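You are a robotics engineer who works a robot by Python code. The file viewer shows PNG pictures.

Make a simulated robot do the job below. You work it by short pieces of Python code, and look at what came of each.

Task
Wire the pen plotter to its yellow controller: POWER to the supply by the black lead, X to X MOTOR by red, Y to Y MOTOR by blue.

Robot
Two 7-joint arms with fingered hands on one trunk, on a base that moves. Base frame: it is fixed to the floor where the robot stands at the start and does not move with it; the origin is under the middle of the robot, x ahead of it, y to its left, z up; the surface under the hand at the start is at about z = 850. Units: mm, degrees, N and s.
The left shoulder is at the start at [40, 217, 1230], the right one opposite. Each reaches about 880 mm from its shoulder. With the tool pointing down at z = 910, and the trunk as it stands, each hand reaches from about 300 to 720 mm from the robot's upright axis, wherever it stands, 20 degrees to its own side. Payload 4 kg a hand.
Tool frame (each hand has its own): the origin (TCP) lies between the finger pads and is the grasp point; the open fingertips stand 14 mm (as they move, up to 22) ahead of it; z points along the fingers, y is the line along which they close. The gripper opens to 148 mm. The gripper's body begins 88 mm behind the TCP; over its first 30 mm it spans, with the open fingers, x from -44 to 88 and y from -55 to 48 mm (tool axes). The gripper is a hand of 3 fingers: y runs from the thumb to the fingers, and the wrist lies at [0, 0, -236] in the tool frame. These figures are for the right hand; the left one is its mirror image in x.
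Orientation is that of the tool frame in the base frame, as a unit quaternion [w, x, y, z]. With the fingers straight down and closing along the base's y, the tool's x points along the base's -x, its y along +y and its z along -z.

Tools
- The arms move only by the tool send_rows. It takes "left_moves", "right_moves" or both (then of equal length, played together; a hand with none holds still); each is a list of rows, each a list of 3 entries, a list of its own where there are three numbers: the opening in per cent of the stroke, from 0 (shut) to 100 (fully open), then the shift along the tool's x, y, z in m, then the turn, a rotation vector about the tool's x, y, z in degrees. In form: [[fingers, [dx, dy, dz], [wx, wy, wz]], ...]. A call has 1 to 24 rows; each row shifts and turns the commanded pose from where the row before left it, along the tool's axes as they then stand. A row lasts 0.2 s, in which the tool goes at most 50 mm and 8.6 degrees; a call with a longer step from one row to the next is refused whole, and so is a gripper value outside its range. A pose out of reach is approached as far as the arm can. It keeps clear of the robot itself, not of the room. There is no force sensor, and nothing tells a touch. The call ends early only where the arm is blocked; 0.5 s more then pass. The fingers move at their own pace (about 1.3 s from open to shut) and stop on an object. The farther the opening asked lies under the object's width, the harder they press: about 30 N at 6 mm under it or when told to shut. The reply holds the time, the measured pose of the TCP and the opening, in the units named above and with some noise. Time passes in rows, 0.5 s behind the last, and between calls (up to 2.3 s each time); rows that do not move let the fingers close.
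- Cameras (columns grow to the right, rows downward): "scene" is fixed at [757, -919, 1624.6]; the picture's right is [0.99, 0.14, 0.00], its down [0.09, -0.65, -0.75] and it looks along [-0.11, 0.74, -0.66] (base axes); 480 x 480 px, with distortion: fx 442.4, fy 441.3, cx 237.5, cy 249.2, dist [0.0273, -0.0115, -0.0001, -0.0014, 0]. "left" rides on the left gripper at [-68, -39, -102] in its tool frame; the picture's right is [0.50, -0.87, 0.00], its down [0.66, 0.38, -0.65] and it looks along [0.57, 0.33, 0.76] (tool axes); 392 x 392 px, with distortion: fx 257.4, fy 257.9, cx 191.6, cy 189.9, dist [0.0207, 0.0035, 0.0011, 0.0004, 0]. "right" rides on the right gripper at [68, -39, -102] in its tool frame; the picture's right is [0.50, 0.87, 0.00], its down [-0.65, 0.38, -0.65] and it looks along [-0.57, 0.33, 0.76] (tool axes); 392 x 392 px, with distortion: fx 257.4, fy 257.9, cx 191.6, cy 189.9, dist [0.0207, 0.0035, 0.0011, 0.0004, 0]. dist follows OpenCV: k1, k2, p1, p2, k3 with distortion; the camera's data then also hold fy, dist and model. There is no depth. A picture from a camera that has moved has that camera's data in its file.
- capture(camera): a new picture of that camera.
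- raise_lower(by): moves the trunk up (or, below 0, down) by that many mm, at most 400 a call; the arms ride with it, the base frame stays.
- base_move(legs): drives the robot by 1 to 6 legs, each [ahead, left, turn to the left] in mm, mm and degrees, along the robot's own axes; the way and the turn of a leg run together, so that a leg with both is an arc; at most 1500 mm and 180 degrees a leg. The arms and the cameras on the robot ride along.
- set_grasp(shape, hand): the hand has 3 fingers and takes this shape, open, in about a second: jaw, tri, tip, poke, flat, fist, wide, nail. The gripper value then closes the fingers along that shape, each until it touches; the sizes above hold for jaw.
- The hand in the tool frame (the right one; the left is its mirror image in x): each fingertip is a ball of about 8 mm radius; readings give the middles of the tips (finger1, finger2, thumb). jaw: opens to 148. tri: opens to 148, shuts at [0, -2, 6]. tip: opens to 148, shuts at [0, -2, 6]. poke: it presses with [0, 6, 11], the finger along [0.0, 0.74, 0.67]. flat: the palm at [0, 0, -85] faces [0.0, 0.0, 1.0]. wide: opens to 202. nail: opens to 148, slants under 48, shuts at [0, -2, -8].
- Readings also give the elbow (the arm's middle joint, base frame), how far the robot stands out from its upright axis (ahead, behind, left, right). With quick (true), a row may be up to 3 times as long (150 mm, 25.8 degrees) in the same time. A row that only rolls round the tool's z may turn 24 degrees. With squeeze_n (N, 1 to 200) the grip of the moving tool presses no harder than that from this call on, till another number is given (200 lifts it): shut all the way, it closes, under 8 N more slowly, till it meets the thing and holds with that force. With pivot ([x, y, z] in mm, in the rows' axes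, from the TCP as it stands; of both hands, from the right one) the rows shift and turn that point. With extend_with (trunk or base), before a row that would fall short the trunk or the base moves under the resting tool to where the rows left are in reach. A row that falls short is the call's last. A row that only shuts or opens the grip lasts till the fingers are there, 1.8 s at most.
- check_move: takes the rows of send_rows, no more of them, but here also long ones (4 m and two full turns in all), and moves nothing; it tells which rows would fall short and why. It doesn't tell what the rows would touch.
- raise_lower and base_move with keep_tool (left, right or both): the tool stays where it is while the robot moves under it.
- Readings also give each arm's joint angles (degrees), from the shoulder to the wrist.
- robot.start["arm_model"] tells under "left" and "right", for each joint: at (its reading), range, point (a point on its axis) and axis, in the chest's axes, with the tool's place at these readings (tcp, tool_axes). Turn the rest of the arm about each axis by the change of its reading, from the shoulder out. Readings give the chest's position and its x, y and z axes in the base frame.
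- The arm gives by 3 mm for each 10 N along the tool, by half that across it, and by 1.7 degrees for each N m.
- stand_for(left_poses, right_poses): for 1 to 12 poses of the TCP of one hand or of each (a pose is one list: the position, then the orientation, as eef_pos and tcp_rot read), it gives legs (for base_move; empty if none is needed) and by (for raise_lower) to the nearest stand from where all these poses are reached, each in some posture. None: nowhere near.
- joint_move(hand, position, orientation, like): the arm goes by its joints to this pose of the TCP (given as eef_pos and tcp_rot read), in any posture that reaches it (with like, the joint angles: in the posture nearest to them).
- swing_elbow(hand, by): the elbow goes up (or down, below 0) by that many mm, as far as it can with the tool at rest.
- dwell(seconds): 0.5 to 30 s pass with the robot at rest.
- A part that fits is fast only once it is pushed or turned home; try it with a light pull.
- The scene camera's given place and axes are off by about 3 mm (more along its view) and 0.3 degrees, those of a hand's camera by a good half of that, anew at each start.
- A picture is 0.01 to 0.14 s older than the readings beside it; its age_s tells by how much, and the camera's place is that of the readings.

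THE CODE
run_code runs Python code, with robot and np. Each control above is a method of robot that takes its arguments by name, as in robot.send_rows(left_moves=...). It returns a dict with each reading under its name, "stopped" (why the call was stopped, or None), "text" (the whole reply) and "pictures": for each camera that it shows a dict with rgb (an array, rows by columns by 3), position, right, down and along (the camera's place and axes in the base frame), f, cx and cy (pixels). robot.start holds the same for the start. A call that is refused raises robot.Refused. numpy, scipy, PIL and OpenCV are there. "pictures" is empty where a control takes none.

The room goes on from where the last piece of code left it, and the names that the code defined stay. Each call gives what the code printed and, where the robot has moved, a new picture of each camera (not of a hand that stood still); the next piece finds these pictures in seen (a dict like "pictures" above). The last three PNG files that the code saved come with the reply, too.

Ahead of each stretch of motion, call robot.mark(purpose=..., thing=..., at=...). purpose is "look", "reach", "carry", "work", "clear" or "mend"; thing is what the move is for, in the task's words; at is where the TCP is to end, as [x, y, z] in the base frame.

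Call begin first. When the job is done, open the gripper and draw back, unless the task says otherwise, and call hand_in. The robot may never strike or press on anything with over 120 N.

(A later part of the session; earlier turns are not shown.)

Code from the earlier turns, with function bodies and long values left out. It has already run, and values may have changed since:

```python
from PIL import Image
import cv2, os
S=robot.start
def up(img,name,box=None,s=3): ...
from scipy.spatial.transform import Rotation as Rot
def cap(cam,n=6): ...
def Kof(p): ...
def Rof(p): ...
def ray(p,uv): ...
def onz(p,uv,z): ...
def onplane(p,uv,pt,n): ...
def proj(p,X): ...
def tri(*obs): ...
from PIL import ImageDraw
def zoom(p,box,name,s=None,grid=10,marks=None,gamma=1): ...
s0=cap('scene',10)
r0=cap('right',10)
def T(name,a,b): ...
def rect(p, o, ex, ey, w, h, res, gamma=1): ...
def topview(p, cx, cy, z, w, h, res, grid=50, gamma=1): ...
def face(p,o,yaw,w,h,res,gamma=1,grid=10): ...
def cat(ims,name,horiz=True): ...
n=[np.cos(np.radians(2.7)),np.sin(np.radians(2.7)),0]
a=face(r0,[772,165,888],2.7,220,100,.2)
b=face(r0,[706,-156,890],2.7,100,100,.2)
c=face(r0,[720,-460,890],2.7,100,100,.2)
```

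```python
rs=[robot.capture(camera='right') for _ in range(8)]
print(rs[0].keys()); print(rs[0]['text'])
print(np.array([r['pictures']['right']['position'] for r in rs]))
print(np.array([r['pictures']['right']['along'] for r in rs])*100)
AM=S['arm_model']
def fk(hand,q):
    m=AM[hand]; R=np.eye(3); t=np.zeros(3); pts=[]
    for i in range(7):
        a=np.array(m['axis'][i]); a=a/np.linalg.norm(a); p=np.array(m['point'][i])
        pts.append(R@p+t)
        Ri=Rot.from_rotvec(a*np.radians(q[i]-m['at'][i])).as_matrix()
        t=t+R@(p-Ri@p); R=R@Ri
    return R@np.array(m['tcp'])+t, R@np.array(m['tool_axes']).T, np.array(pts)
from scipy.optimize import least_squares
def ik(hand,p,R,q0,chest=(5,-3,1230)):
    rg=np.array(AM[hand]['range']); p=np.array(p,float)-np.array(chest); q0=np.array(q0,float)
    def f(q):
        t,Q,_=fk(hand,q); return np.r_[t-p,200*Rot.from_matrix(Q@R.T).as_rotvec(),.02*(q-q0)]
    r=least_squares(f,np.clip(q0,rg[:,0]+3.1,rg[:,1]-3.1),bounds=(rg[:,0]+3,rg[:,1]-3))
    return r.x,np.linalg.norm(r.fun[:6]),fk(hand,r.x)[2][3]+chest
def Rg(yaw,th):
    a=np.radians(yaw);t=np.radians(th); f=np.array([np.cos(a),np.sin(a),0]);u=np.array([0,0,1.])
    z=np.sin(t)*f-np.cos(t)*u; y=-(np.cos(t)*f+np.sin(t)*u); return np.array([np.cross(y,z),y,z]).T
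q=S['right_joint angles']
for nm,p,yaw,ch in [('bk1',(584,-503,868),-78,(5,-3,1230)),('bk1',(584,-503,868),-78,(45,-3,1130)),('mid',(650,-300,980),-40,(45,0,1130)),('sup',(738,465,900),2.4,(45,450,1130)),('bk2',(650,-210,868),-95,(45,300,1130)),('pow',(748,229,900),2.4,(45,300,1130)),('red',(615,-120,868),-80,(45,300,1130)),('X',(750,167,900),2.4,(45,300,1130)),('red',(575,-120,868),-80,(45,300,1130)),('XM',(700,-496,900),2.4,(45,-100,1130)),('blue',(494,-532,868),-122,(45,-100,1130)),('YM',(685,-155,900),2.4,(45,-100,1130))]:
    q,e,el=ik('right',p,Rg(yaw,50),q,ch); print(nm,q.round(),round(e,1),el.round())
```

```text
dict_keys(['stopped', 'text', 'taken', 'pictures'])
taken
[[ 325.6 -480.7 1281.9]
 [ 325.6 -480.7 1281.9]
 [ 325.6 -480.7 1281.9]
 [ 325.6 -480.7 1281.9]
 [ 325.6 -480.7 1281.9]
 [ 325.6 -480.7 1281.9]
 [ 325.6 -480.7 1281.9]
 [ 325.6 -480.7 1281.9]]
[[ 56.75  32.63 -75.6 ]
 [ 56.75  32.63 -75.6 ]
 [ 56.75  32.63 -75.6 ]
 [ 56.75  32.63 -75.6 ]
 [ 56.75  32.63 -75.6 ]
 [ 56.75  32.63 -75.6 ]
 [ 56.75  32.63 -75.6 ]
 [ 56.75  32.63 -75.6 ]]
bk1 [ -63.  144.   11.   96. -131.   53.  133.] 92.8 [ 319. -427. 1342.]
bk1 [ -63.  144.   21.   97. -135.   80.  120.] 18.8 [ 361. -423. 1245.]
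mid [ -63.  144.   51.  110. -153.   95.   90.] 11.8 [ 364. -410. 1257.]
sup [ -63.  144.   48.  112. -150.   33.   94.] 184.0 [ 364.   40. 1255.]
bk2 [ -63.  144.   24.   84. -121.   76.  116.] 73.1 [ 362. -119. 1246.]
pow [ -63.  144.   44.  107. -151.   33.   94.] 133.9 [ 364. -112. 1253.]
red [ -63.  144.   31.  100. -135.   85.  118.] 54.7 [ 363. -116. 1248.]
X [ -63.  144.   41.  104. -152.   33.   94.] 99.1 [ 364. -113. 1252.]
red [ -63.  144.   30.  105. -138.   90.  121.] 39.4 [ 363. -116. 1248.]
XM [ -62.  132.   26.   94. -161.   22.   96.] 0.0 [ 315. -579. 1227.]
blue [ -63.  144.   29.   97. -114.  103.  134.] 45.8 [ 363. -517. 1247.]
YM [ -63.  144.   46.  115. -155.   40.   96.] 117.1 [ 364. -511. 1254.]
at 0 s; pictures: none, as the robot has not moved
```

```python
rng=np.random.default_rng(0)
def iks(hand,p,R,chest,n=30):
    rg=np.array(AM[hand]['range']); out=[]
    for i in range(n):
        q,e,el=ik(hand,p,R,rng.uniform(rg[:,0],rg[:,1]),chest)
        if e<1: out.append((q,el))
    return out
for nm,p,yaw,ch in [('bk1',(584,-503,868),-78,(45,-3,1130)),('pow',(748,229,900),2.4,(45,300,1130))]:
    print(nm)
    for q,el in sorted(iks('right',p,Rg(yaw,50),ch),key=lambda a:a[0][0]): print(q.round(),el.round())
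def q2R(q): return Rot.from_quat([q[1],q[2],q[3],q[0]]).as_matrix()
def R2q(R): q=Rot.from_matrix(R).as_quat(); return [float(q[3]),float(q[0]),float(q[1]),float(q[2])]
def row(p0,R0,p1,R1,g): return [float(g),[float(x) for x in R0.T@(np.array(p1,float)-np.array(p0,float))/1000],[float(x) for x in np.degrees(Rot.from_matrix(R0.T@R1).as_rotvec())]]
pR=np.array(S['right_eef_pos']);RR=q2R(S['right_tcp_rot'])
print(robot.check_move(right_moves=[row(pR,RR,(584,-503,868),Rg(-78,50),40)])['text'])
print(robot.stand_for(right_poses=[[748,229,900]+R2q(Rg(2.4,50))])['text'])
```

```text
bk1
[  36.   13.    4.   93.    9. -131.  -83.] [ 316. -302.  864.]
[ 37.  23.  -8.  93.  97. 144.   3.] [ 307. -355.  879.]
[ 42.  -7.  30.  93.  89. 101.   1.] [ 346. -191.  880.]
[  55.  -20.   56.   93.  -54.  -73. -137.] [ 379. -116.  944.]
[ 68.  51. -77.  93. 157. 140.  58.] [ 316. -483. 1043.]
[  71.   52.  -82.   93.   85. -137.  -14.] [ 319. -485. 1056.]
[  98.  -20.  124.   93. -133.  -13. -131.] [ 431. -116. 1162.]
[ 98. -20. 124.  93.  40.  13.  42.] [ 431. -116. 1162.]
[  99.   47. -127.   93. -161.  110.   96.] [ 348. -466. 1157.]
[  99.   47. -127.   93. -161.  110.   96.] [ 348. -466. 1157.]
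[  99.   47. -127.   93. -161.  110.   96.] [ 348. -466. 1157.]
[  99.  -19.  128.   93. -148.  -11. -119.] [ 432. -123. 1172.]
[104. -15. 136.  93. 161. -11. -74.] [ 433. -144. 1198.]
[105. -14. 138.  93. -37.  12. 112.] [ 433. -150. 1204.]
[106. -12. 141.  93. -49.  14. 121.] [ 433. -159. 1212.]
[107. -11. 142.  93. 134. -15. -48.] [ 433. -162. 1215.]
[ 108.   40. -144.   93. -147.   97.  108.] [ 364. -440. 1198.]
pow
[ 42. -20.   1.  87. 133.  95. -30.] [334. 210. 898.]
[ 42. -20.   1.  87. 133.  95. -30.] [334. 210. 898.]
[ 43. -13.  -9.  87. 138.  98. -22.] [344. 170. 892.]
[  47.    1.  -27.   87.   32. -100. -123.] [367.  96. 903.]
[ 53.  10. -43.  87. 161.  98.  10.] [386.  45. 934.]
[ 53.  10. -43.  87. 161.  98.  10.] [386.  45. 934.]
[  90.   20. -105.   87. -161.   71.   66.] [ 433.  -12. 1124.]
[  90.   20. -105.   87. -161.   71.   66.] [ 433.  -12. 1124.]
[  90.   20. -105.   87. -161.   71.   66.] [ 433.  -12. 1124.]
[  90.   20. -105.   87. -161.   71.   66.] [ 433.  -12. 1124.]
[  94.   19. -113.   87. -157.   67.   72.] [ 435.   -5. 1148.]
[ 100.   16. -122.   87.   59.  -61.  -66.] [ 436.   10. 1177.]
[ 110.    6. -144.   87. -146.   45.  104.] [ 430.   64. 1237.]
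[ 111.    6. -144.   87.   57.  -45.  -52.] [ 430.   65. 1238.]
right hand would fall short: row 1 (row 1: joint 1, 2 at its end (1 is at the shoulder); short by 84.0 mm and 11.0 degrees; another posture of the arm reaches the last pose; with extend_with the robot looks for a place from which the rows are in reach)
right fingertips at the last pose, as now bent (base frame): [[510.0, -496.0, 834.0], [649.0, -466.0, 835.0], [596.0, -558.0, 929.0]]
legs: [[75.0, 150.0, 0.0], [0.0, 0.0, 15.0]]
by: 0.0
at 0 s; pictures: scene
```

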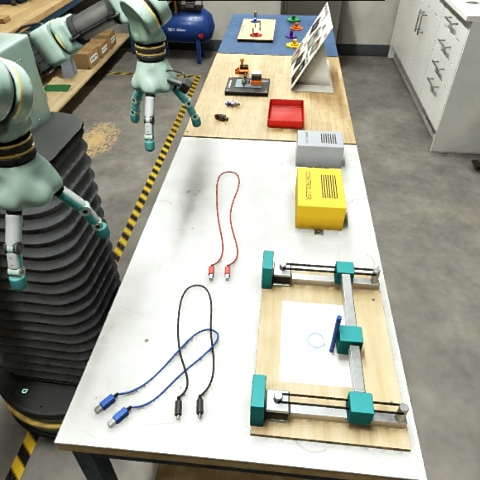

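```python
CH=np.array(S['chest position'])
def ike(hand,p,R,q0,chest,ez):
    rg=np.array(AM[hand]['range']); p=np.array(p,float)-np.array(chest); q0=np.array(q0,float)
    def f(q):
        t,Q,pts=fk(hand,q); return np.r_[t-p,200*Rot.from_matrix(Q@R.T).as_rotvec(),.02*(pts[3][2]+chest[2]-ez),.002*(q-q0)]
    r=least_squares(f,np.clip(q0,rg[:,0]+3.1,rg[:,1]-3.1),bounds=(rg[:,0]+3,rg[:,1]-3))
    return r.x,np.linalg.norm(r.fun[:6]),fk(hand,r.x)[2][3]+chest
for ez in (1030,1120,1200):
  q=[71,52,-82,93,85,-137,-14]; print(ez)
  for nm,p,yaw,b in [('pre',(570,-440,970),-78,(0,0)),('bk1',(584,-503,868),-78,(0,0)),('mid',(650,-300,1000),-40,(0,0)),('sup',(738,465,900),2.4,(40,500)),('bk2',(650,-210,868),-95,(40,300)),('pow',(748,229,900),2.4,(40,300)),('red',(615,-120,868),-80,(40,300)),('X',(750,167,900),2.4,(40,300)),('XM',(700,-496,900),2.4,(40,-200)),('blue',(494,-532,868),-122,(40,-200)),('blue',(494,-532,868),-122,(40,0)),('YM',(685,-155,900),2.4,(40,0))]:
    q,e,el=ike('right',p,Rg(yaw,50),q,CH+[b[0],b[1],0],ez); print(nm,q.round(),round(e,1),el.round())
q0=np.array(S['right_joint angles']); q1=ike('right',(570,-440,990),Rg(-78,50),[71,52,-82,93,85,-137,-14],CH,1150)[0]; print(q1)
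for t in np.linspace(0,1,11):
    a,b,c=fk('right',q0+t*(q1-q0)); print((a+CH).round(),b[:,2],(c[3]+CH).round())
```

```text
1030
pre [  61.   39.  -62.   88.   91. -161.   -4.] 0.1 [ 308. -429. 1099.]
bk1 [  46.   35.  -46.   71.   45. -122.  -43.] 0.0 [ 279. -408. 1030.]
mid [  50.   23.  -39.   96.   48. -133.  -67.] 0.0 [ 318. -345. 1030.]
sup [ 54.  11. -63.  78.  34. -82. -98.] 0.0 [ 383.  240. 1030.]
bk2 [  55.   10.    4.   34.  -15. -104.  -61.] 0.0 [ 393.   20. 1051.]
pow [  53.   14.  -61.   79.   34.  -79. -102.] 0.0 [ 379.   17. 1030.]
red [  49.   30.  -55.   76.   61. -141.  -21.] 0.0 [ 340.  -78. 1030.]
X [  52.   22.  -58.   82.   37.  -75. -107.] 0.0 [ 365.  -29. 1030.]
XM [  40.   42.  -46.   95.   44.  -67. -121.] 0.0 [ 281. -648. 1030.]
blue [  39.  -20.   27.   74.  -31. -139.  -39.] 0.0 [ 323. -305.  981.]
blue [ 54.  -9.  62.  66. -69. -95. -73.] 0.0 [ 384. -190. 1029.]
YM [  25.  -17.    9.  100.   15.  -87. -169.] 0.0 [ 259. -113.  929.]
1120
pre [  66.   41.  -71.   88.   92. -155.   -4.] 0.0 [ 312. -435. 1120.]
bk1 [  67.   42.  -91.   71.   69. -111.  -26.] 0.0 [ 311. -438. 1120.]
mid [  67.   34.  -70.   96.   66. -126.  -48.] 0.0 [ 337. -400. 1120.]
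sup [ 72.  14. -95.  78.  44. -73. -76.] 0.0 [ 424.  222. 1120.]
bk2 [  71.   25.  -96.   34.   77. -105.  -31.] 0.0 [ 405.  -44. 1120.]
pow [ 72.  18. -94.  79.  43. -70. -80.] 0.0 [ 418.   -4. 1120.]
red [  70.   35.  -95.   76.   81. -125.   -8.] 0.0 [ 377. -101. 1120.]
X [ 71.  26. -92.  82.  42. -65. -85.] 0.0 [ 402.  -53. 1120.]
XM [ 63.  50. -84.  95.  40. -55. -99.] 0.0 [ 312. -678. 1120.]
blue [  73.   27. -102.   74.  145. -161.   63.] 0.0 [ 403. -556. 1129.]
blue [  66.   44.  -88.   66.  110. -145.   22.] 0.0 [ 339. -451. 1120.]
YM [ 70.  35. -94. 100.  40. -75. -75.] 0.0 [ 377. -401. 1120.]
1200
pre [  85.   42. -103.   88.   95. -132.   -6.] 0.0 [ 330. -439. 1200.]
bk1 [  88.   35. -133.   71.   83.  -90.  -20.] 0.0 [ 350. -410. 1200.]
mid [  85.   36.  -97.   96.   73. -112.  -39.] 0.0 [ 351. -408. 1200.]
sup [  87.    9. -123.   78.   49.  -61.  -59.] 0.0 [ 444.  250. 1200.]
bk2 [  82.   19. -144.   34.  112.  -87.  -33.] 0.0 [ 424.  -21. 1159.]
pow [  87.   14. -122.   79.   47.  -58.  -62.] 0.0 [ 440.   22. 1200.]
red [  88.   28. -132.   76.   92. -101.   -7.] 0.0 [ 412.  -69. 1200.]
X [  87.   22. -122.   82.   43.  -54.  -66.] 0.0 [ 427.  -30. 1200.]
XM [  86.   47. -119.   95.   32.  -46.  -75.] 0.0 [ 347. -666. 1200.]
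blue [  88.   20. -133.   74.  138. -121.   35.] 0.0 [ 430. -520. 1201.]
blue [  88.   38. -136.   66.  120. -110.    8.] 0.0 [ 381. -424. 1200.]
YM [  87.   30. -121.  100.   39.  -66.  -57.] 0.0 [ 408. -378. 1200.]
[  72.12   42.45  -78.1    89.53   97.36 -153.52   -1.62]
[ 388. -441. 1187.] [ 0.01 -0.   -1.  ] [ 120. -524. 1415.]
[ 435. -425. 1183.] [ 0.31  0.33 -0.89] [  87. -550. 1377.]
[ 492. -425. 1212.] [ 0.62  0.52 -0.59] [  67. -569. 1330.]
[ 544. -465. 1248.] [ 0.87  0.45 -0.21] [  61. -580. 1280.]
[ 582. -536. 1250.] [0.99 0.17 0.03] [  71. -582. 1230.]
[ 606. -600. 1197.] [ 0.98 -0.18  0.02] [  95. -576. 1186.]
[ 615. -623. 1104.] [ 0.88 -0.43 -0.21] [ 131. -563. 1151.]
[ 608. -594. 1012.] [ 0.69 -0.53 -0.5 ] [ 176. -542. 1129.]
[ 587. -537.  956.] [ 0.44 -0.56 -0.7 ] [ 224. -514. 1121.]
[ 567. -483.  951.] [ 0.23 -0.62 -0.75] [ 273. -480. 1129.]
[ 570. -440.  990.] [ 0.16 -0.75 -0.64] [ 318. -442. 1150.]
at 0 s; pictures: none, as the robot has not moved
```

```python
TH=50
cur=dict(S); LOG=[]
def upd(r):
    global cur
    if 'right_eef_pos' in r: cur={k:v for k,v in r.items() if k!='pictures'}; LOG.append(cur)
    if r.get('stopped'): print('STOPPED',r['stopped'])
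    return r
def pose(h='right'): return np.array(cur[h+'_eef_pos'],float),q2R(cur[h+'_tcp_rot'])
def show(h='right'):
    p,R=pose(h); print(h,p,'q',cur[h+'_joint angles'],'w',cur[h+'_width'],'tips',cur[h+'_fingertips'],'elbow',cur[h+'_elbow'],'base',cur['robot x, y, heading'],'t',cur['time_s'])
p1=np.array([578,-470,985.]); R1=Rg(-77,TH)
ql=ike('right',p1,R1,[71,52,-82,93,85,-137,-14],CH,1190)[0]; print(ql)
robot.mark(purpose='reach',thing='black lead, first plug',at=[584,-503,868])
r=upd(robot.joint_move(hand='right',position=p1.tolist(),orientation=R2q(R1),like=[float(x) for x in ql]))
print(r['text'])
r1=cap('right',8)
zoom(r1,(0,0,392,392),'a.png',s=3,grid=20)
```

```text
[  81.57   45.23  -94.35   86.78   89.37 -131.86  -14.15]
time_s: 7.1
left_eef_pos: [452.5, -22.0, 1173.6]
left_tcp_rot: [-0.001, -0.001, 1.0, 0.0]
left_width: 147.8
left_shape: jaw
left_fingertips: [[-71.0, 40.2, 5.6], [71.5, 41.0, 5.6], [-0.5, -81.8, 6.6]]
left_joint angles: [115.9, 9.5, -92.9, 89.2, -101.3, 112.1, -47.0]
left_elbow: [367.3, 245.6, 1391.2]
right_eef_pos: [577.5, -471.0, 983.2]
right_tcp_rot: [0.049, -0.103, 0.901, -0.42]
right_width: 148.0
right_shape: jaw
right_fingertips: [[70.9, 41.5, 5.6], [-71.0, 41.3, 6.1], [0.0, -81.9, 5.6]]
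right_joint angles: [81.4, 46.0, -93.2, 88.7, 90.4, -134.2, -12.4]
right_elbow: [311.5, -459.1, 1187.4]
trunk travel left (down, up): [-400.0, 106.0]
robot x, y, heading: [0.8, -0.5, 0.1]
stands out: [655.0, 276.0, 303.0, 538.0]
chest position: [6.0, -1.4, 1230.9]
chest axes: [[1.0, 0.0, -0.0048], [0.0, 1.0, 0.0015], [0.0048, -0.0015, 1.0]]
at 7 s; pictures: scene, right, a.png
```

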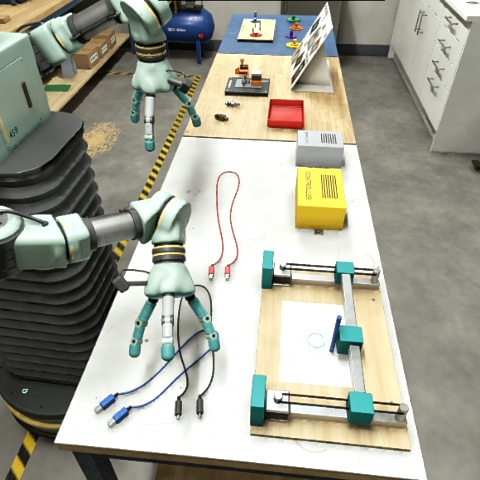

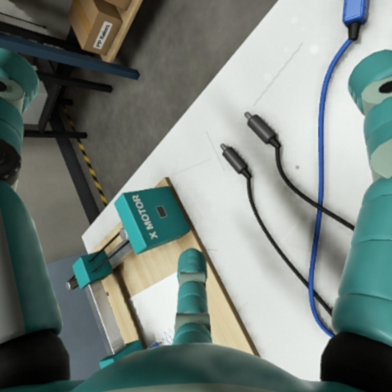

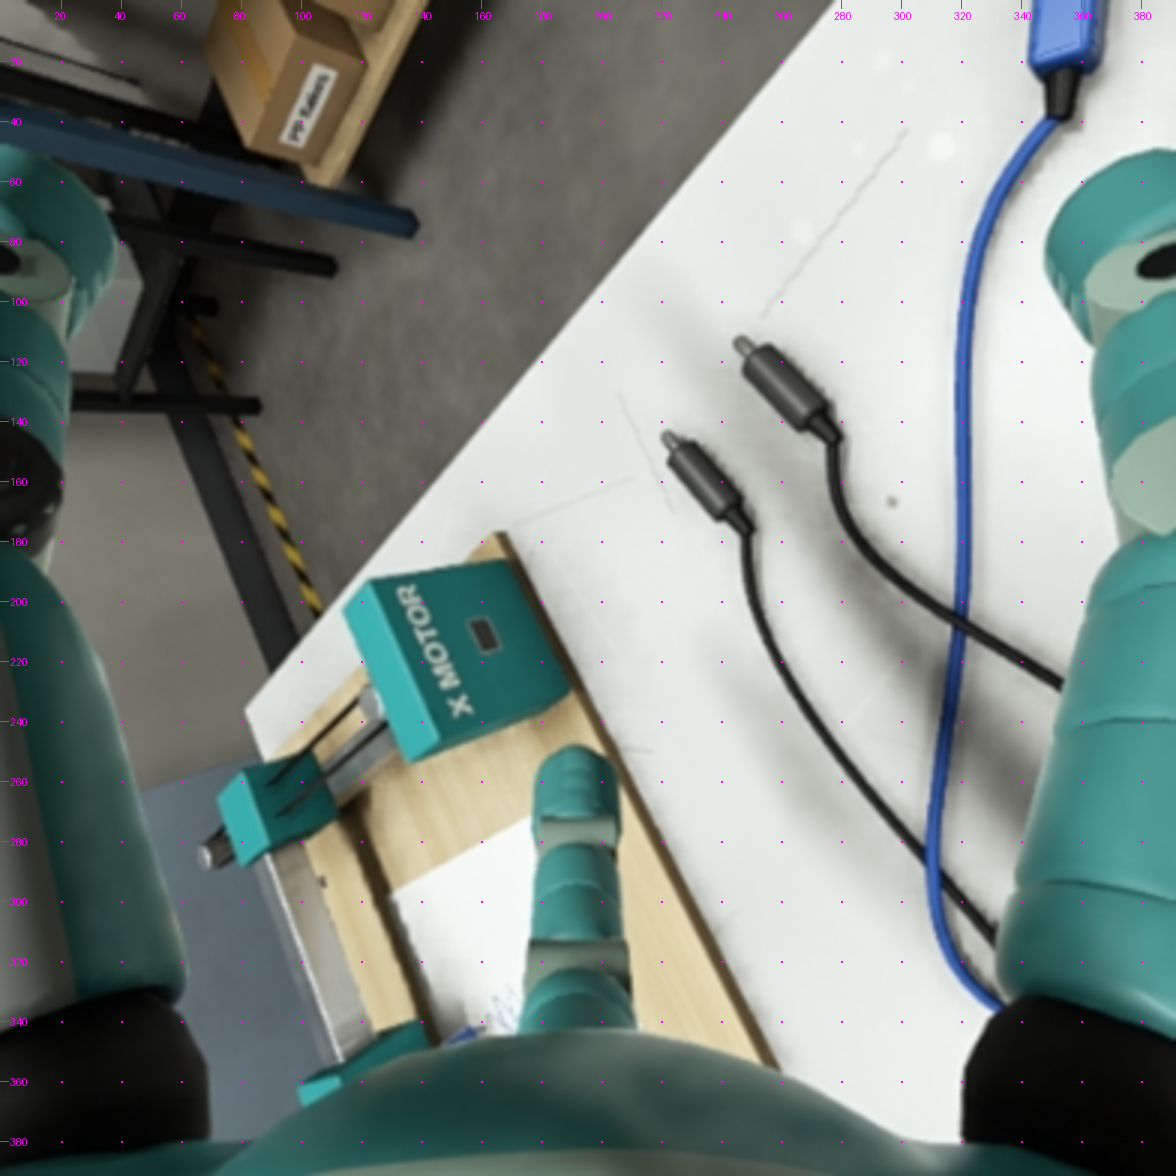

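```python
a=zoom(r1,(295,185,345,235),'t.jpg',s=11,gamma=.7); b=zoom(r1,(290,262,340,312),'t.jpg',s=11,gamma=.7)
cat([a,b],'a.png')
zoom(r1,(210,100,295,190),'b.png',gamma=.7)
print(tri((r0,(86.6,187.5)),(r1,(160.5,211.3))))
print('spot',tri((r0,(131,129.7)),(r1,(296.7,166.5))), tri((s0,(180,387.3)),(r1,(296.7,166.5))))
print('cross',tri((r0,(150.5,140.3)),(r1,(319.5,207))), tri((r0,(166.5,168.2)),(r1,(310.3,287))))
XM=tri((r0,(86.6,187.5)),(r1,(160.5,211.3)))[0]
face(r1,XM,2.4,90,90,.1).save('c.png')
```

```text
(array([ 723.4 , -495.93,  886.16]), [0.9, 0.9])
spot (array([ 577.05, -463.67,  851.28]), [0.8, 0.8]) (array([ 578.03, -464.58,  844.2 ]), [1.1, 1.1])
cross (array([ 576.06, -424.76,  857.67]), [0.4, 0.4]) (array([ 610.98, -372.44,  870.37]), [1.7, 1.7])
at 7 s; pictures: a.png, b.png, c.png
```

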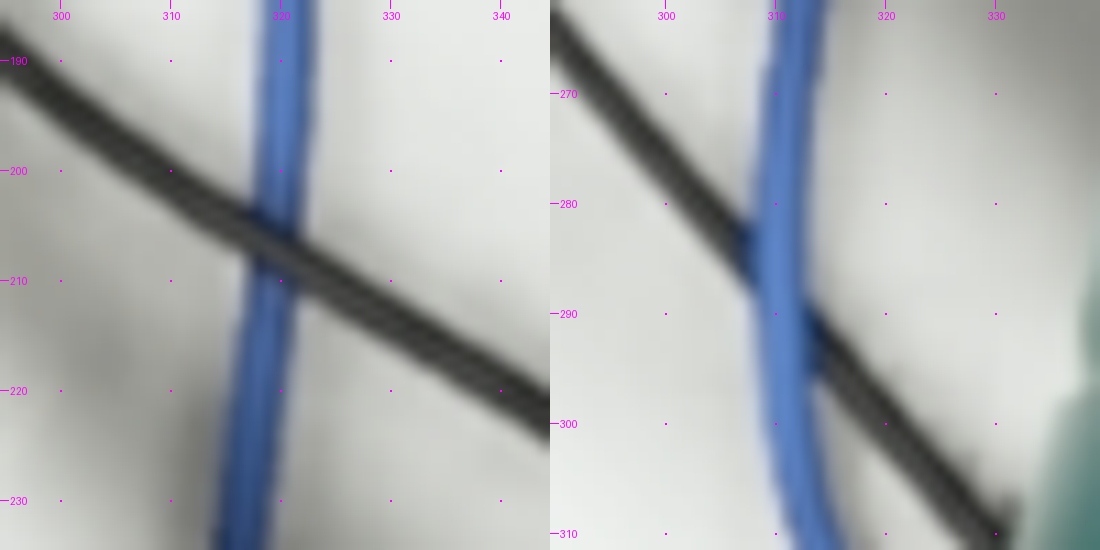

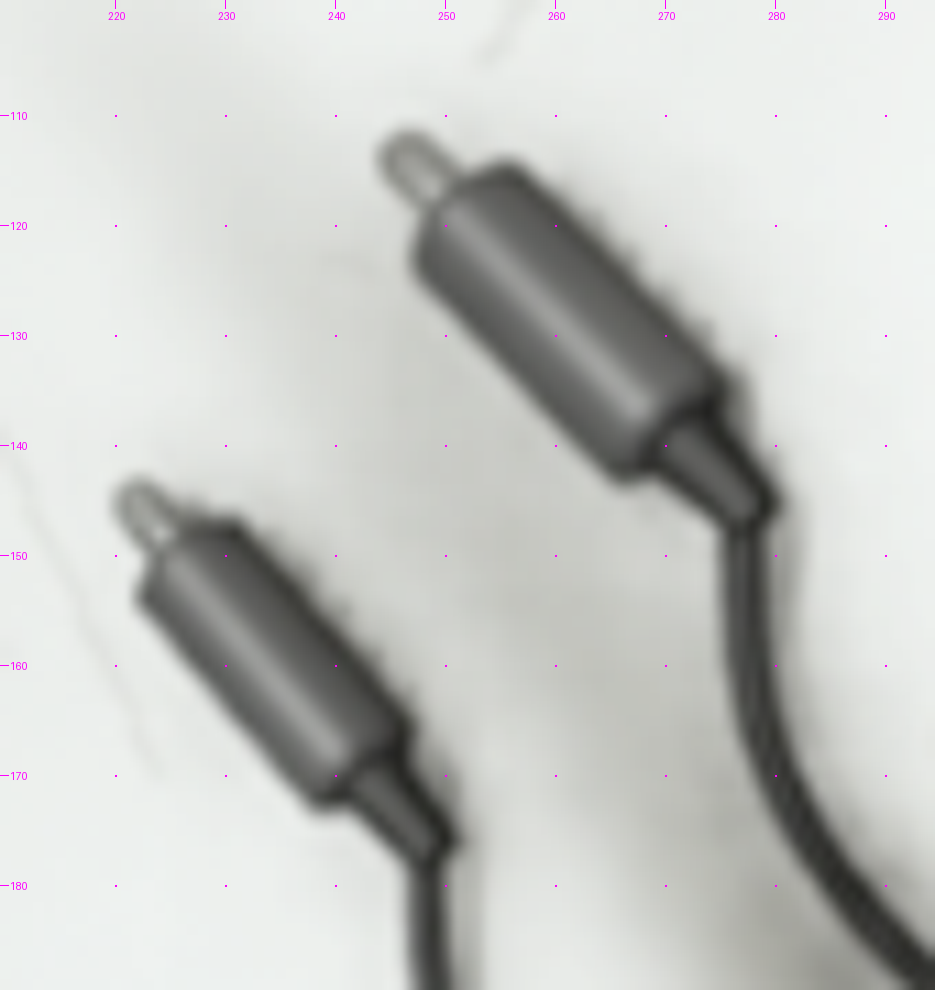

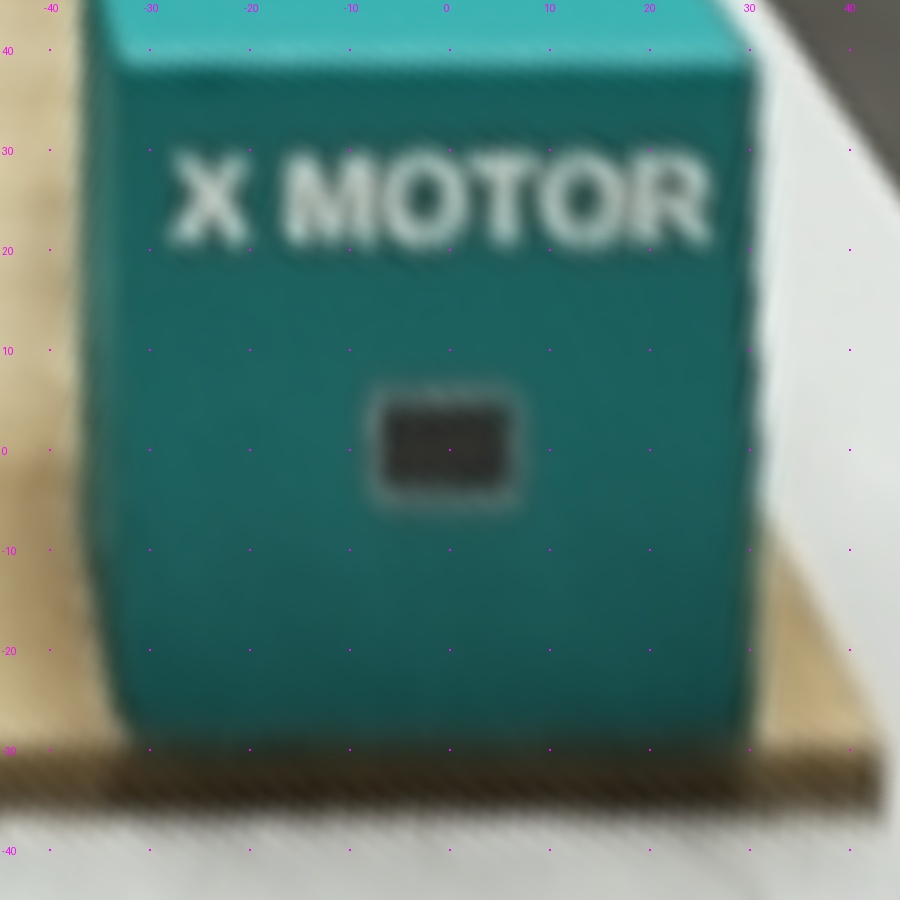

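```python
s1=cap('scene',16)
def prof(p,uv):
    im=p['rgb'].astype(np.float32); return cv2.getRectSubPix(im,(1,1),uv)[0,0].round()
for nm,uv in [('K1xB2',(150.5,140.3)),('K1xB1',(175,140.7)),('K2xB2',(166.5,168.2)),('K2xB1',(190.5,174.2)),('black',(162,140.4)),('blue',(158,153))]: print(nm,prof(r0,uv))
for nm,uv in [('K1xB2',(185,370)),('K1xB1',(179.2,349)),('K2xB2',(212,346)),('K2xB1',(210.3,329.3))]: print(nm,prof(s0,uv))
from scipy.spatial.transform import Slerp
from scipy.interpolate import CubicSpline, PchipInterpolator
def plan(h,wps,v=45,w=8,n=None,ease=True):
    # wps: (pos,R or None,grip or None); a smooth path from the measured pose
    p0,R0=pose(h); g0=GRIP[h]; Ps=[p0];Rs=[R0];Gs=[g0]
    for p,R,g in wps:
        Ps.append(np.array(p,float));Rs.append(Rs[-1] if R is None else R);Gs.append(Gs[-1] if g is None else g)
    d=[max(np.linalg.norm(Ps[i+1]-Ps[i])/v,np.degrees(Rot.from_matrix(Rs[i].T@Rs[i+1]).magnitude())/w,1e-3) for i in range(len(wps))]
    T=np.r_[0,np.cumsum(d)]; sp=PchipInterpolator(T,np.array(Ps)) if len(wps)>1 else (lambda t: Ps[0]+(Ps[1]-Ps[0])*t/T[-1])
    sl=Slerp(T,Rot.from_matrix(Rs))
    m=n or max(1,int(np.ceil(T[-1]))+(1 if ease else 0))
    while True:
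        st=np.ones(m)
        if ease and m>=3: st[0]=.5;st[-1]=.5
        ts=np.minimum(np.cumsum(st)/st.sum()*T[-1],T[-1])
        out=[(np.array(sp(t)),sl(t).as_matrix(),float(np.interp(t,T,Gs))) for t in ts]
        rows=[];a,b=p0,R0
        for p,R,g in out: rows.append(row(a,b,p,R,g)); a,b=p,R
        if n or all(np.linalg.norm(r[1])<=.0495 and np.linalg.norm(r[2])<=8.5 for r in rows): return rows,out
        m+=1
GRIP={'left':100.,'right':100.}
def send(left=None,right=None,**kw):
    n=len(left or right); r=None
    for i in range(0,n,24):
        a={}
        if left: a['left_moves']=left[i:i+24]
        if right: a['right_moves']=right[i:i+24]
        r=upd(robot.send_rows(**a,**kw))
        if left: GRIP['left']=left[i:i+24][-1][0]
        if right: GRIP['right']=right[i:i+24][-1][0]
        if r['stopped']: break
    return r
rows,out=plan('left',[((553,-225,895),Rg(-65,40),13.5),((553,-225,864),None,None),((470,-110,864),Rg(-70,40),None),((445,200,864),Rg(-85,40),None)])
print(len(rows)); print(robot.check_move(left_moves=rows[:24])['text'])
q=cur['left_joint angles']
for p,R,g in out[::2]:
    q,e,el=ik('left',p,R,q,CH); print(p.round(),q.round(),round(e,1),el.round())
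zoom(s1,(90,180,300,440),'a.png',s=4)
```

```text
K1xB2 [63. 70. 84.]
K1xB1 [ 81.  98. 137.]
K2xB2 [ 76.  92. 127.]
K2xB1 [48. 53. 67.]
black [103. 104. 100.]
blue [ 94. 106. 135.]
K1xB2 [30. 38. 54.]
K1xB1 [ 73.  92. 133.]
K2xB2 [ 67.  87. 129.]
K2xB1 [44. 53. 70.]
23
every row is in reach
left fingertips at the last pose, as now bent (base frame): [[513.0, 234.0, 834.0], [371.0, 222.0, 833.0], [450.0, 134.0, 913.0]]
[ 463.  -42. 1162.] [ 113.    7.  -93.   85. -102.  110.  -46.] 0.0 [ 377.  232. 1375.]
[ 498. -114. 1112.] [ 104.    1.  -90.   77. -107.   99.  -37.] 0.0 [ 394.  192. 1322.]
[ 525. -168. 1055.] [  95.   -3.  -89.   72. -112.   87.  -28.] 0.0 [ 402.  167. 1263.]
[ 543. -205.  992.] [  84.   -4.  -88.   70. -120.   75.  -19.] 0.0 [ 400.  158. 1199.]
[ 552. -223.  925.] [  73.   -4.  -86.   70. -129.   62.   -9.] 0.0 [ 388.  162. 1129.]
[ 551. -223.  864.] [  65.   -3.  -86.   67. -133.   53.   -7.] 0.0 [ 370.  165. 1080.]
[ 499. -165.  864.] [  63.    9.  -87.   89. -141.   57.    0.] 0.0 [ 367.  244. 1068.]
[466. -89. 864.] [  62.   22.  -88.  103. -141.   57.   -1.] 0.0 [ 351.  325. 1070.]
[457. -18. 864.] [  63.   33.  -89.  109. -131.   52.  -11.] 0.0 [ 328.  390. 1085.]
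[450.  57. 864.] [  63.   44.  -89.  110. -117.   48.  -28.] 0.0 [ 294.  448. 1103.]
[446. 137. 864.] [  62.   54.  -87.  108. -100.   50.  -53.] 0.0 [ 252.  493. 1119.]
[445. 200. 864.] [ 60.  60. -84. 103. -89.  55. -73.] 0.0 [ 224.  517. 1130.]
at 7 s; pictures: scene, a.png
```

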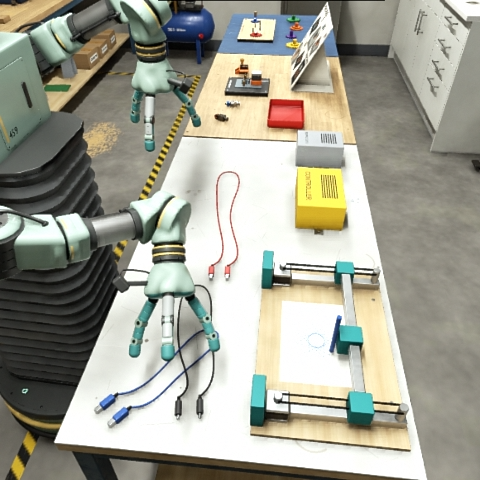

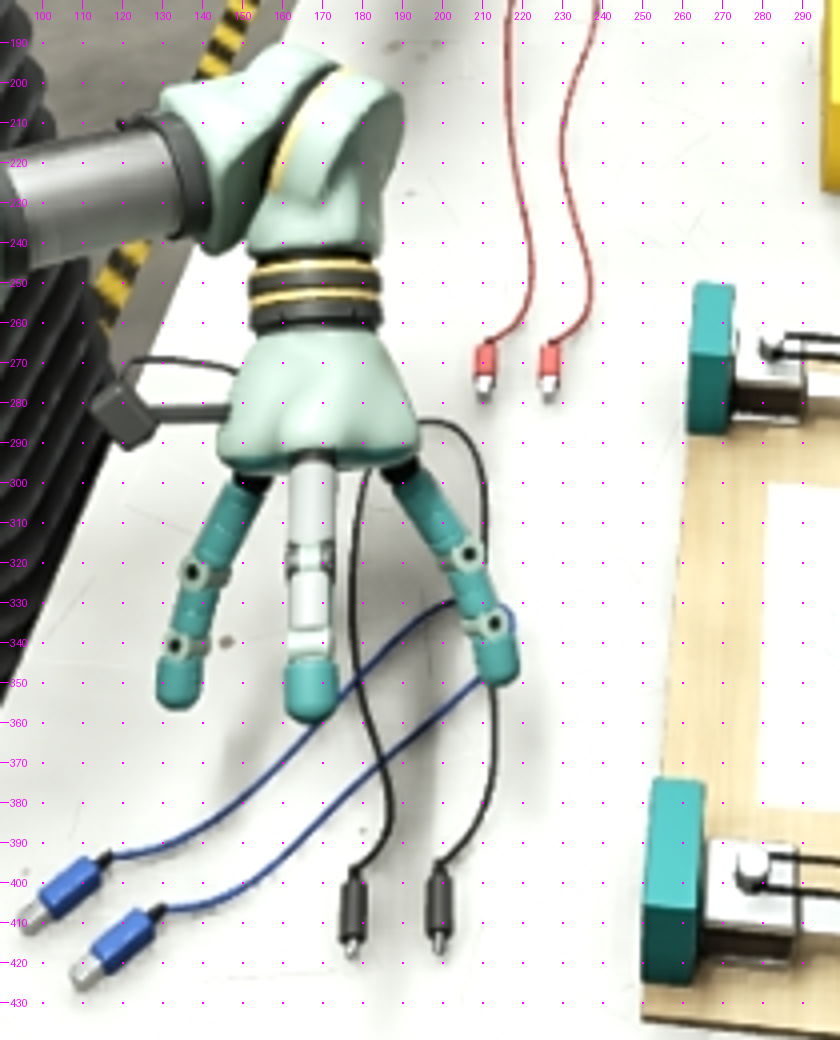

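```python
robot.mark(purpose='reach',thing='bend of the black lead, to draw it out of the blue one',at=[557,-232,869])
rows,out=plan('left',[((545,-195,985),Rg(-67,34),30),((557,-232,892),Rg(-65,40),13.5)])
r=send(left=rows); show('left')
l1=cap('left',6); s2=cap('scene',8)
zoom(l1,(0,0,392,392),'a.png',s=3,grid=20)
zoom(s2,(140,180,290,340),'b.png',s=7)
```

```text
left [ 555.8 -231.3  892.6] q [69.1, -3.6, -86.6, 69.5, -133.0, 55.3, -3.8] w 20.7 tips [[-14.2, 8.3, 5.0], [15.1, 9.3, 6.3], [0.6, -17.9, 5.8]] elbow [380.1, 161.2, 1100.3] base [0.8, -0.5, 0.1] t 10.6
at 11 s; pictures: scene, left, a.png, b.png
```

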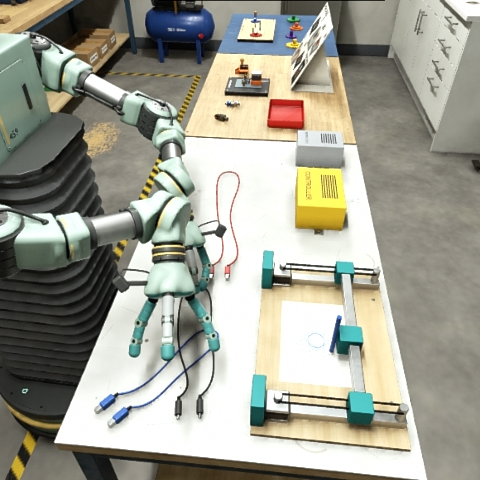

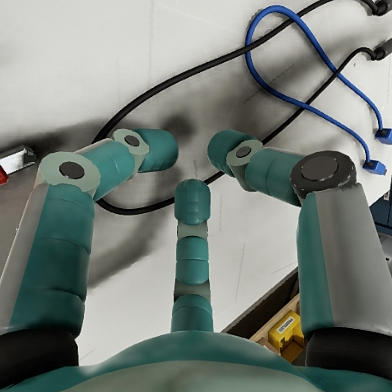

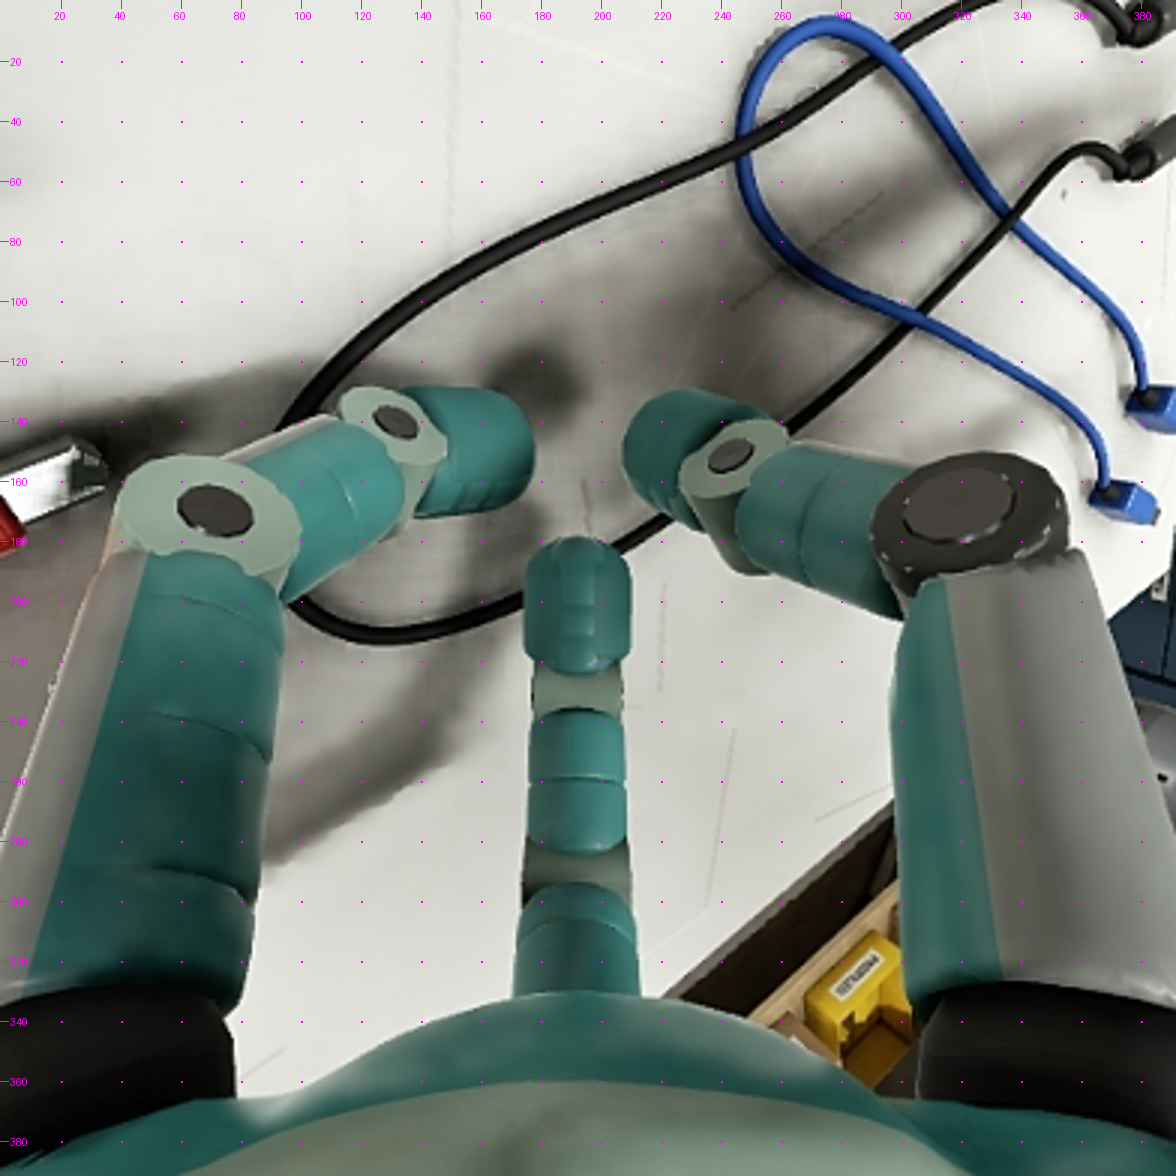

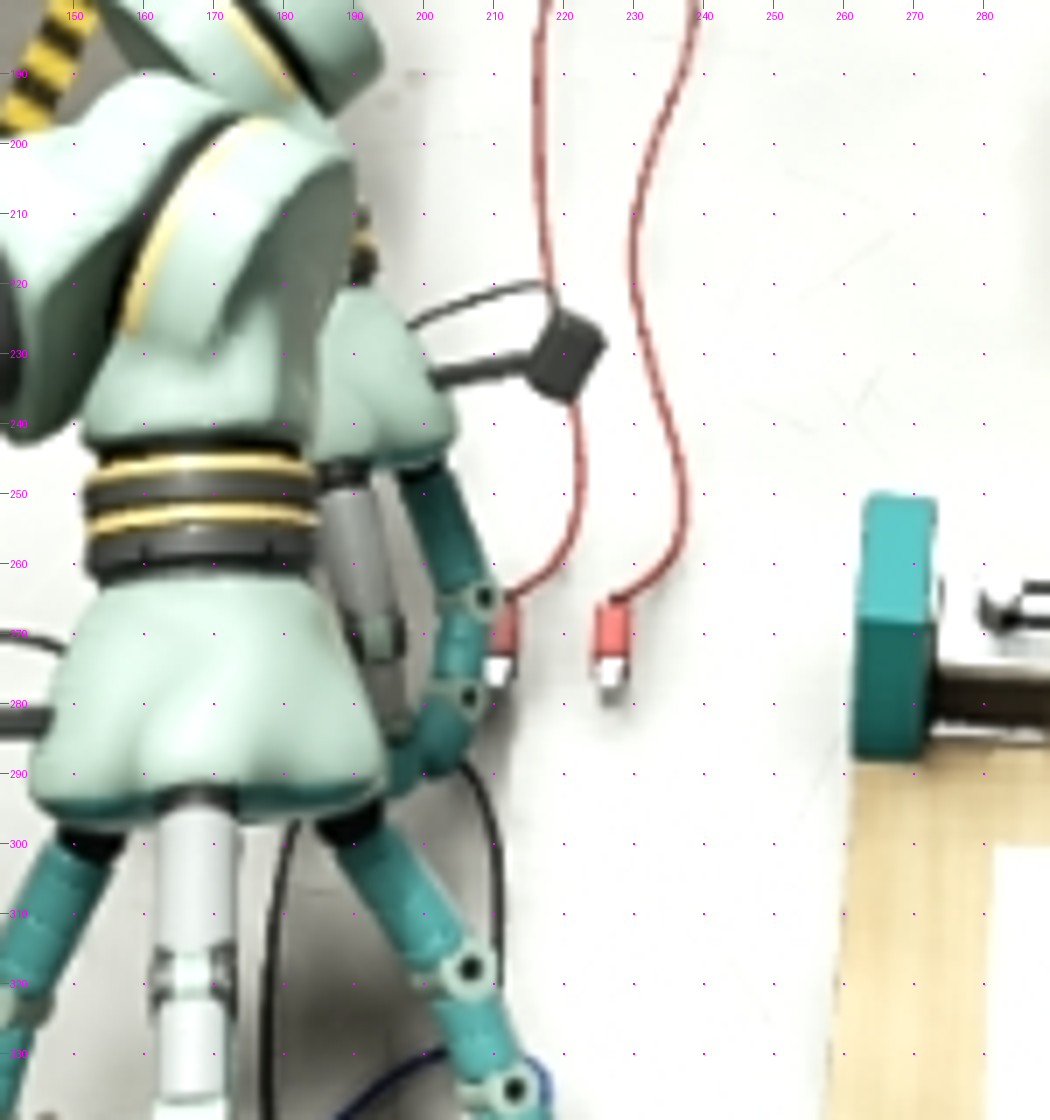

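```python
pL,RL=pose('left')
def totool(X,h): p,R=pose(h); return R.T@(np.array(X)-p)
print('cam in tool',totool(l1['position'],'left'))
# finger1 of the left hand: radial dir (-.866,.5); cap faces the camera side
for nm,uv,rad,tan in [('f1 distal',(131,140),(-.866,.5,0),(-.5,-.866,0)),('f1 mid',(71,170),(-.866,.5,0),(-.5,-.866,0)),('th distal',(243,151),(0,-1,0),(-1,0,0)),('th mid',(319,168),(0,-1,0),(-1,0,0))]:
    X=onplane(l1,uv,pL+RL@(8*np.array(tan)),RL@np.array(tan)); t=totool(X,'left'); print(nm,'radius %.1f z %.1f'%(t@np.array(rad),t[2]))
tips=np.array(cur['left_fingertips']); W=pL+tips@RL.T; print(W, proj(l1,W))
print(tri((l1,(354,64)),(r1,(296.7,166.5))), tri((l1,(354,64)),(r1,(296.7,166.5)),(s0,(180,387.3)),(r0,(131,129.7))))
ims=[]
for z in (848,852,856):
    a=np.array(topview(l1,570,-290,z,240,130,.25,20)).astype(float); b=np.array(topview(r0,570,-290,z,240,130,.25,20)).astype(float)
    o=np.stack([a.mean(2),b.mean(2),b.mean(2)],2); ims.append(Image.fromarray(o.astype(np.uint8)))
cat(ims,'a.png',False)
zoom(l1,(0,130,60,200),'b.png',s=14)
```

```text
cam in tool [ -68.23  -38.15 -101.3 ]
f1 distal radius 34.5 z -7.9
f1 mid radius 48.2 z -37.8
th distal radius 27.9 z -11.1
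th mid radius 48.6 z -37.1
[[ 567.32 -222.45  883.41]
 [ 540.79 -234.9   881.83]
 [ 562.65 -247.36  899.65]] [[164.35 155.39]
 [192.36 193.1 ]
 [225.65 153.97]]
(array([ 577.98, -463.53,  848.08]), [0.4, 0.4]) (array([ 578.39, -464.83,  847.12]), [0.5, 1.3, 2.0, 1.6])
at 11 s; pictures: a.png, b.png
```

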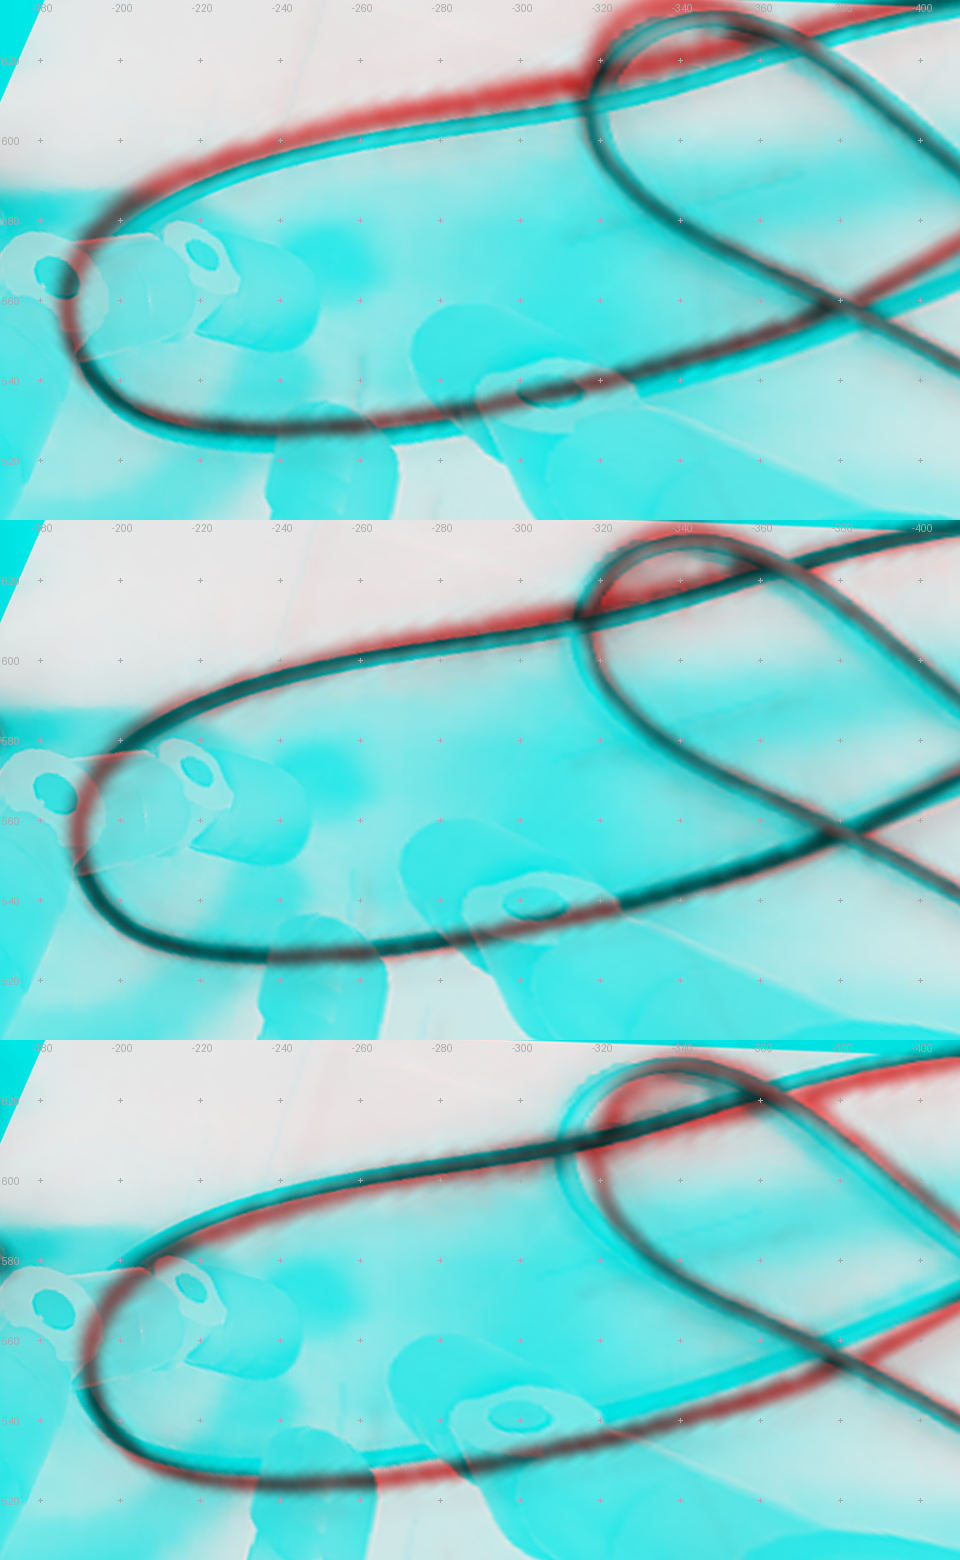

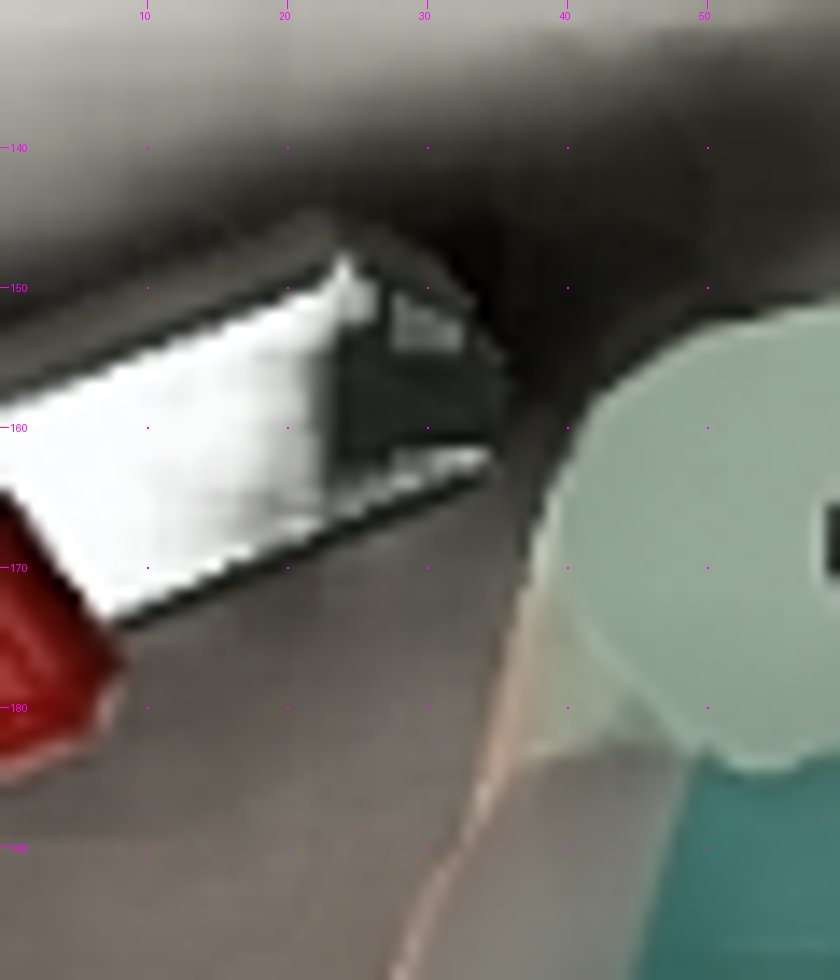

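```python
robot.mark(purpose='work',thing='black lead, drawn out of the blue one',at=[470,-90,868])
rows,out=plan('left',[((557,-232,868),Rg(-65,40),None)],v=12)
p0=dict(cur)
def plan2(h,segs,**kw):
    # several paths one after another, in one list of rows
    global cur
    keep=cur; kg=GRIP[h]; rows=[];outs=[]
    for s in segs:
        k=dict(kw)
        if isinstance(s,dict): k.update(s); s=k.pop('wps')
        r_,o=plan(h,s,**k); rows+=r_;outs+=o
        cur=dict(cur); cur[h+'_eef_pos']=o[-1][0]; cur[h+'_tcp_rot']=R2q(o[-1][1]); GRIP[h]=o[-1][2]
    cur=keep; GRIP[h]=kg; return rows,outs
rows,out=plan2('left',[dict(wps=[((557,-232,868),Rg(-65,40),None)],v=12),dict(wps=[((515,-165,868),Rg(-66,40),None),((478,-90,868),Rg(-70,40),None)],v=25)])
r=send(left=rows); show('left')
s3=cap('scene',8); r2=cap('right',4); l2=cap('left',4)
zoom(s3,(80,200,280,440),'a.png',s=5,grid=20)
cat([zoom(r2,(0,0,392,392),'t.jpg',s=2,grid=0),zoom(l2,(0,0,392,392),'t.jpg',s=2,grid=0)],'b.png')
```

```text
left [479.  -89.6 868.7] q [64.6, 21.8, -89.3, 103.7, -141.3, 56.2, 2.0] w 20.8 tips [[-14.2, 8.3, 5.0], [15.0, 8.4, 5.6], [0.6, -17.9, 5.8]] elbow [355.7, 322.9, 1077.9] base [0.8, -0.5, 0.1] t 13.4
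at 13 s; pictures: scene, left, a.png, b.png
```

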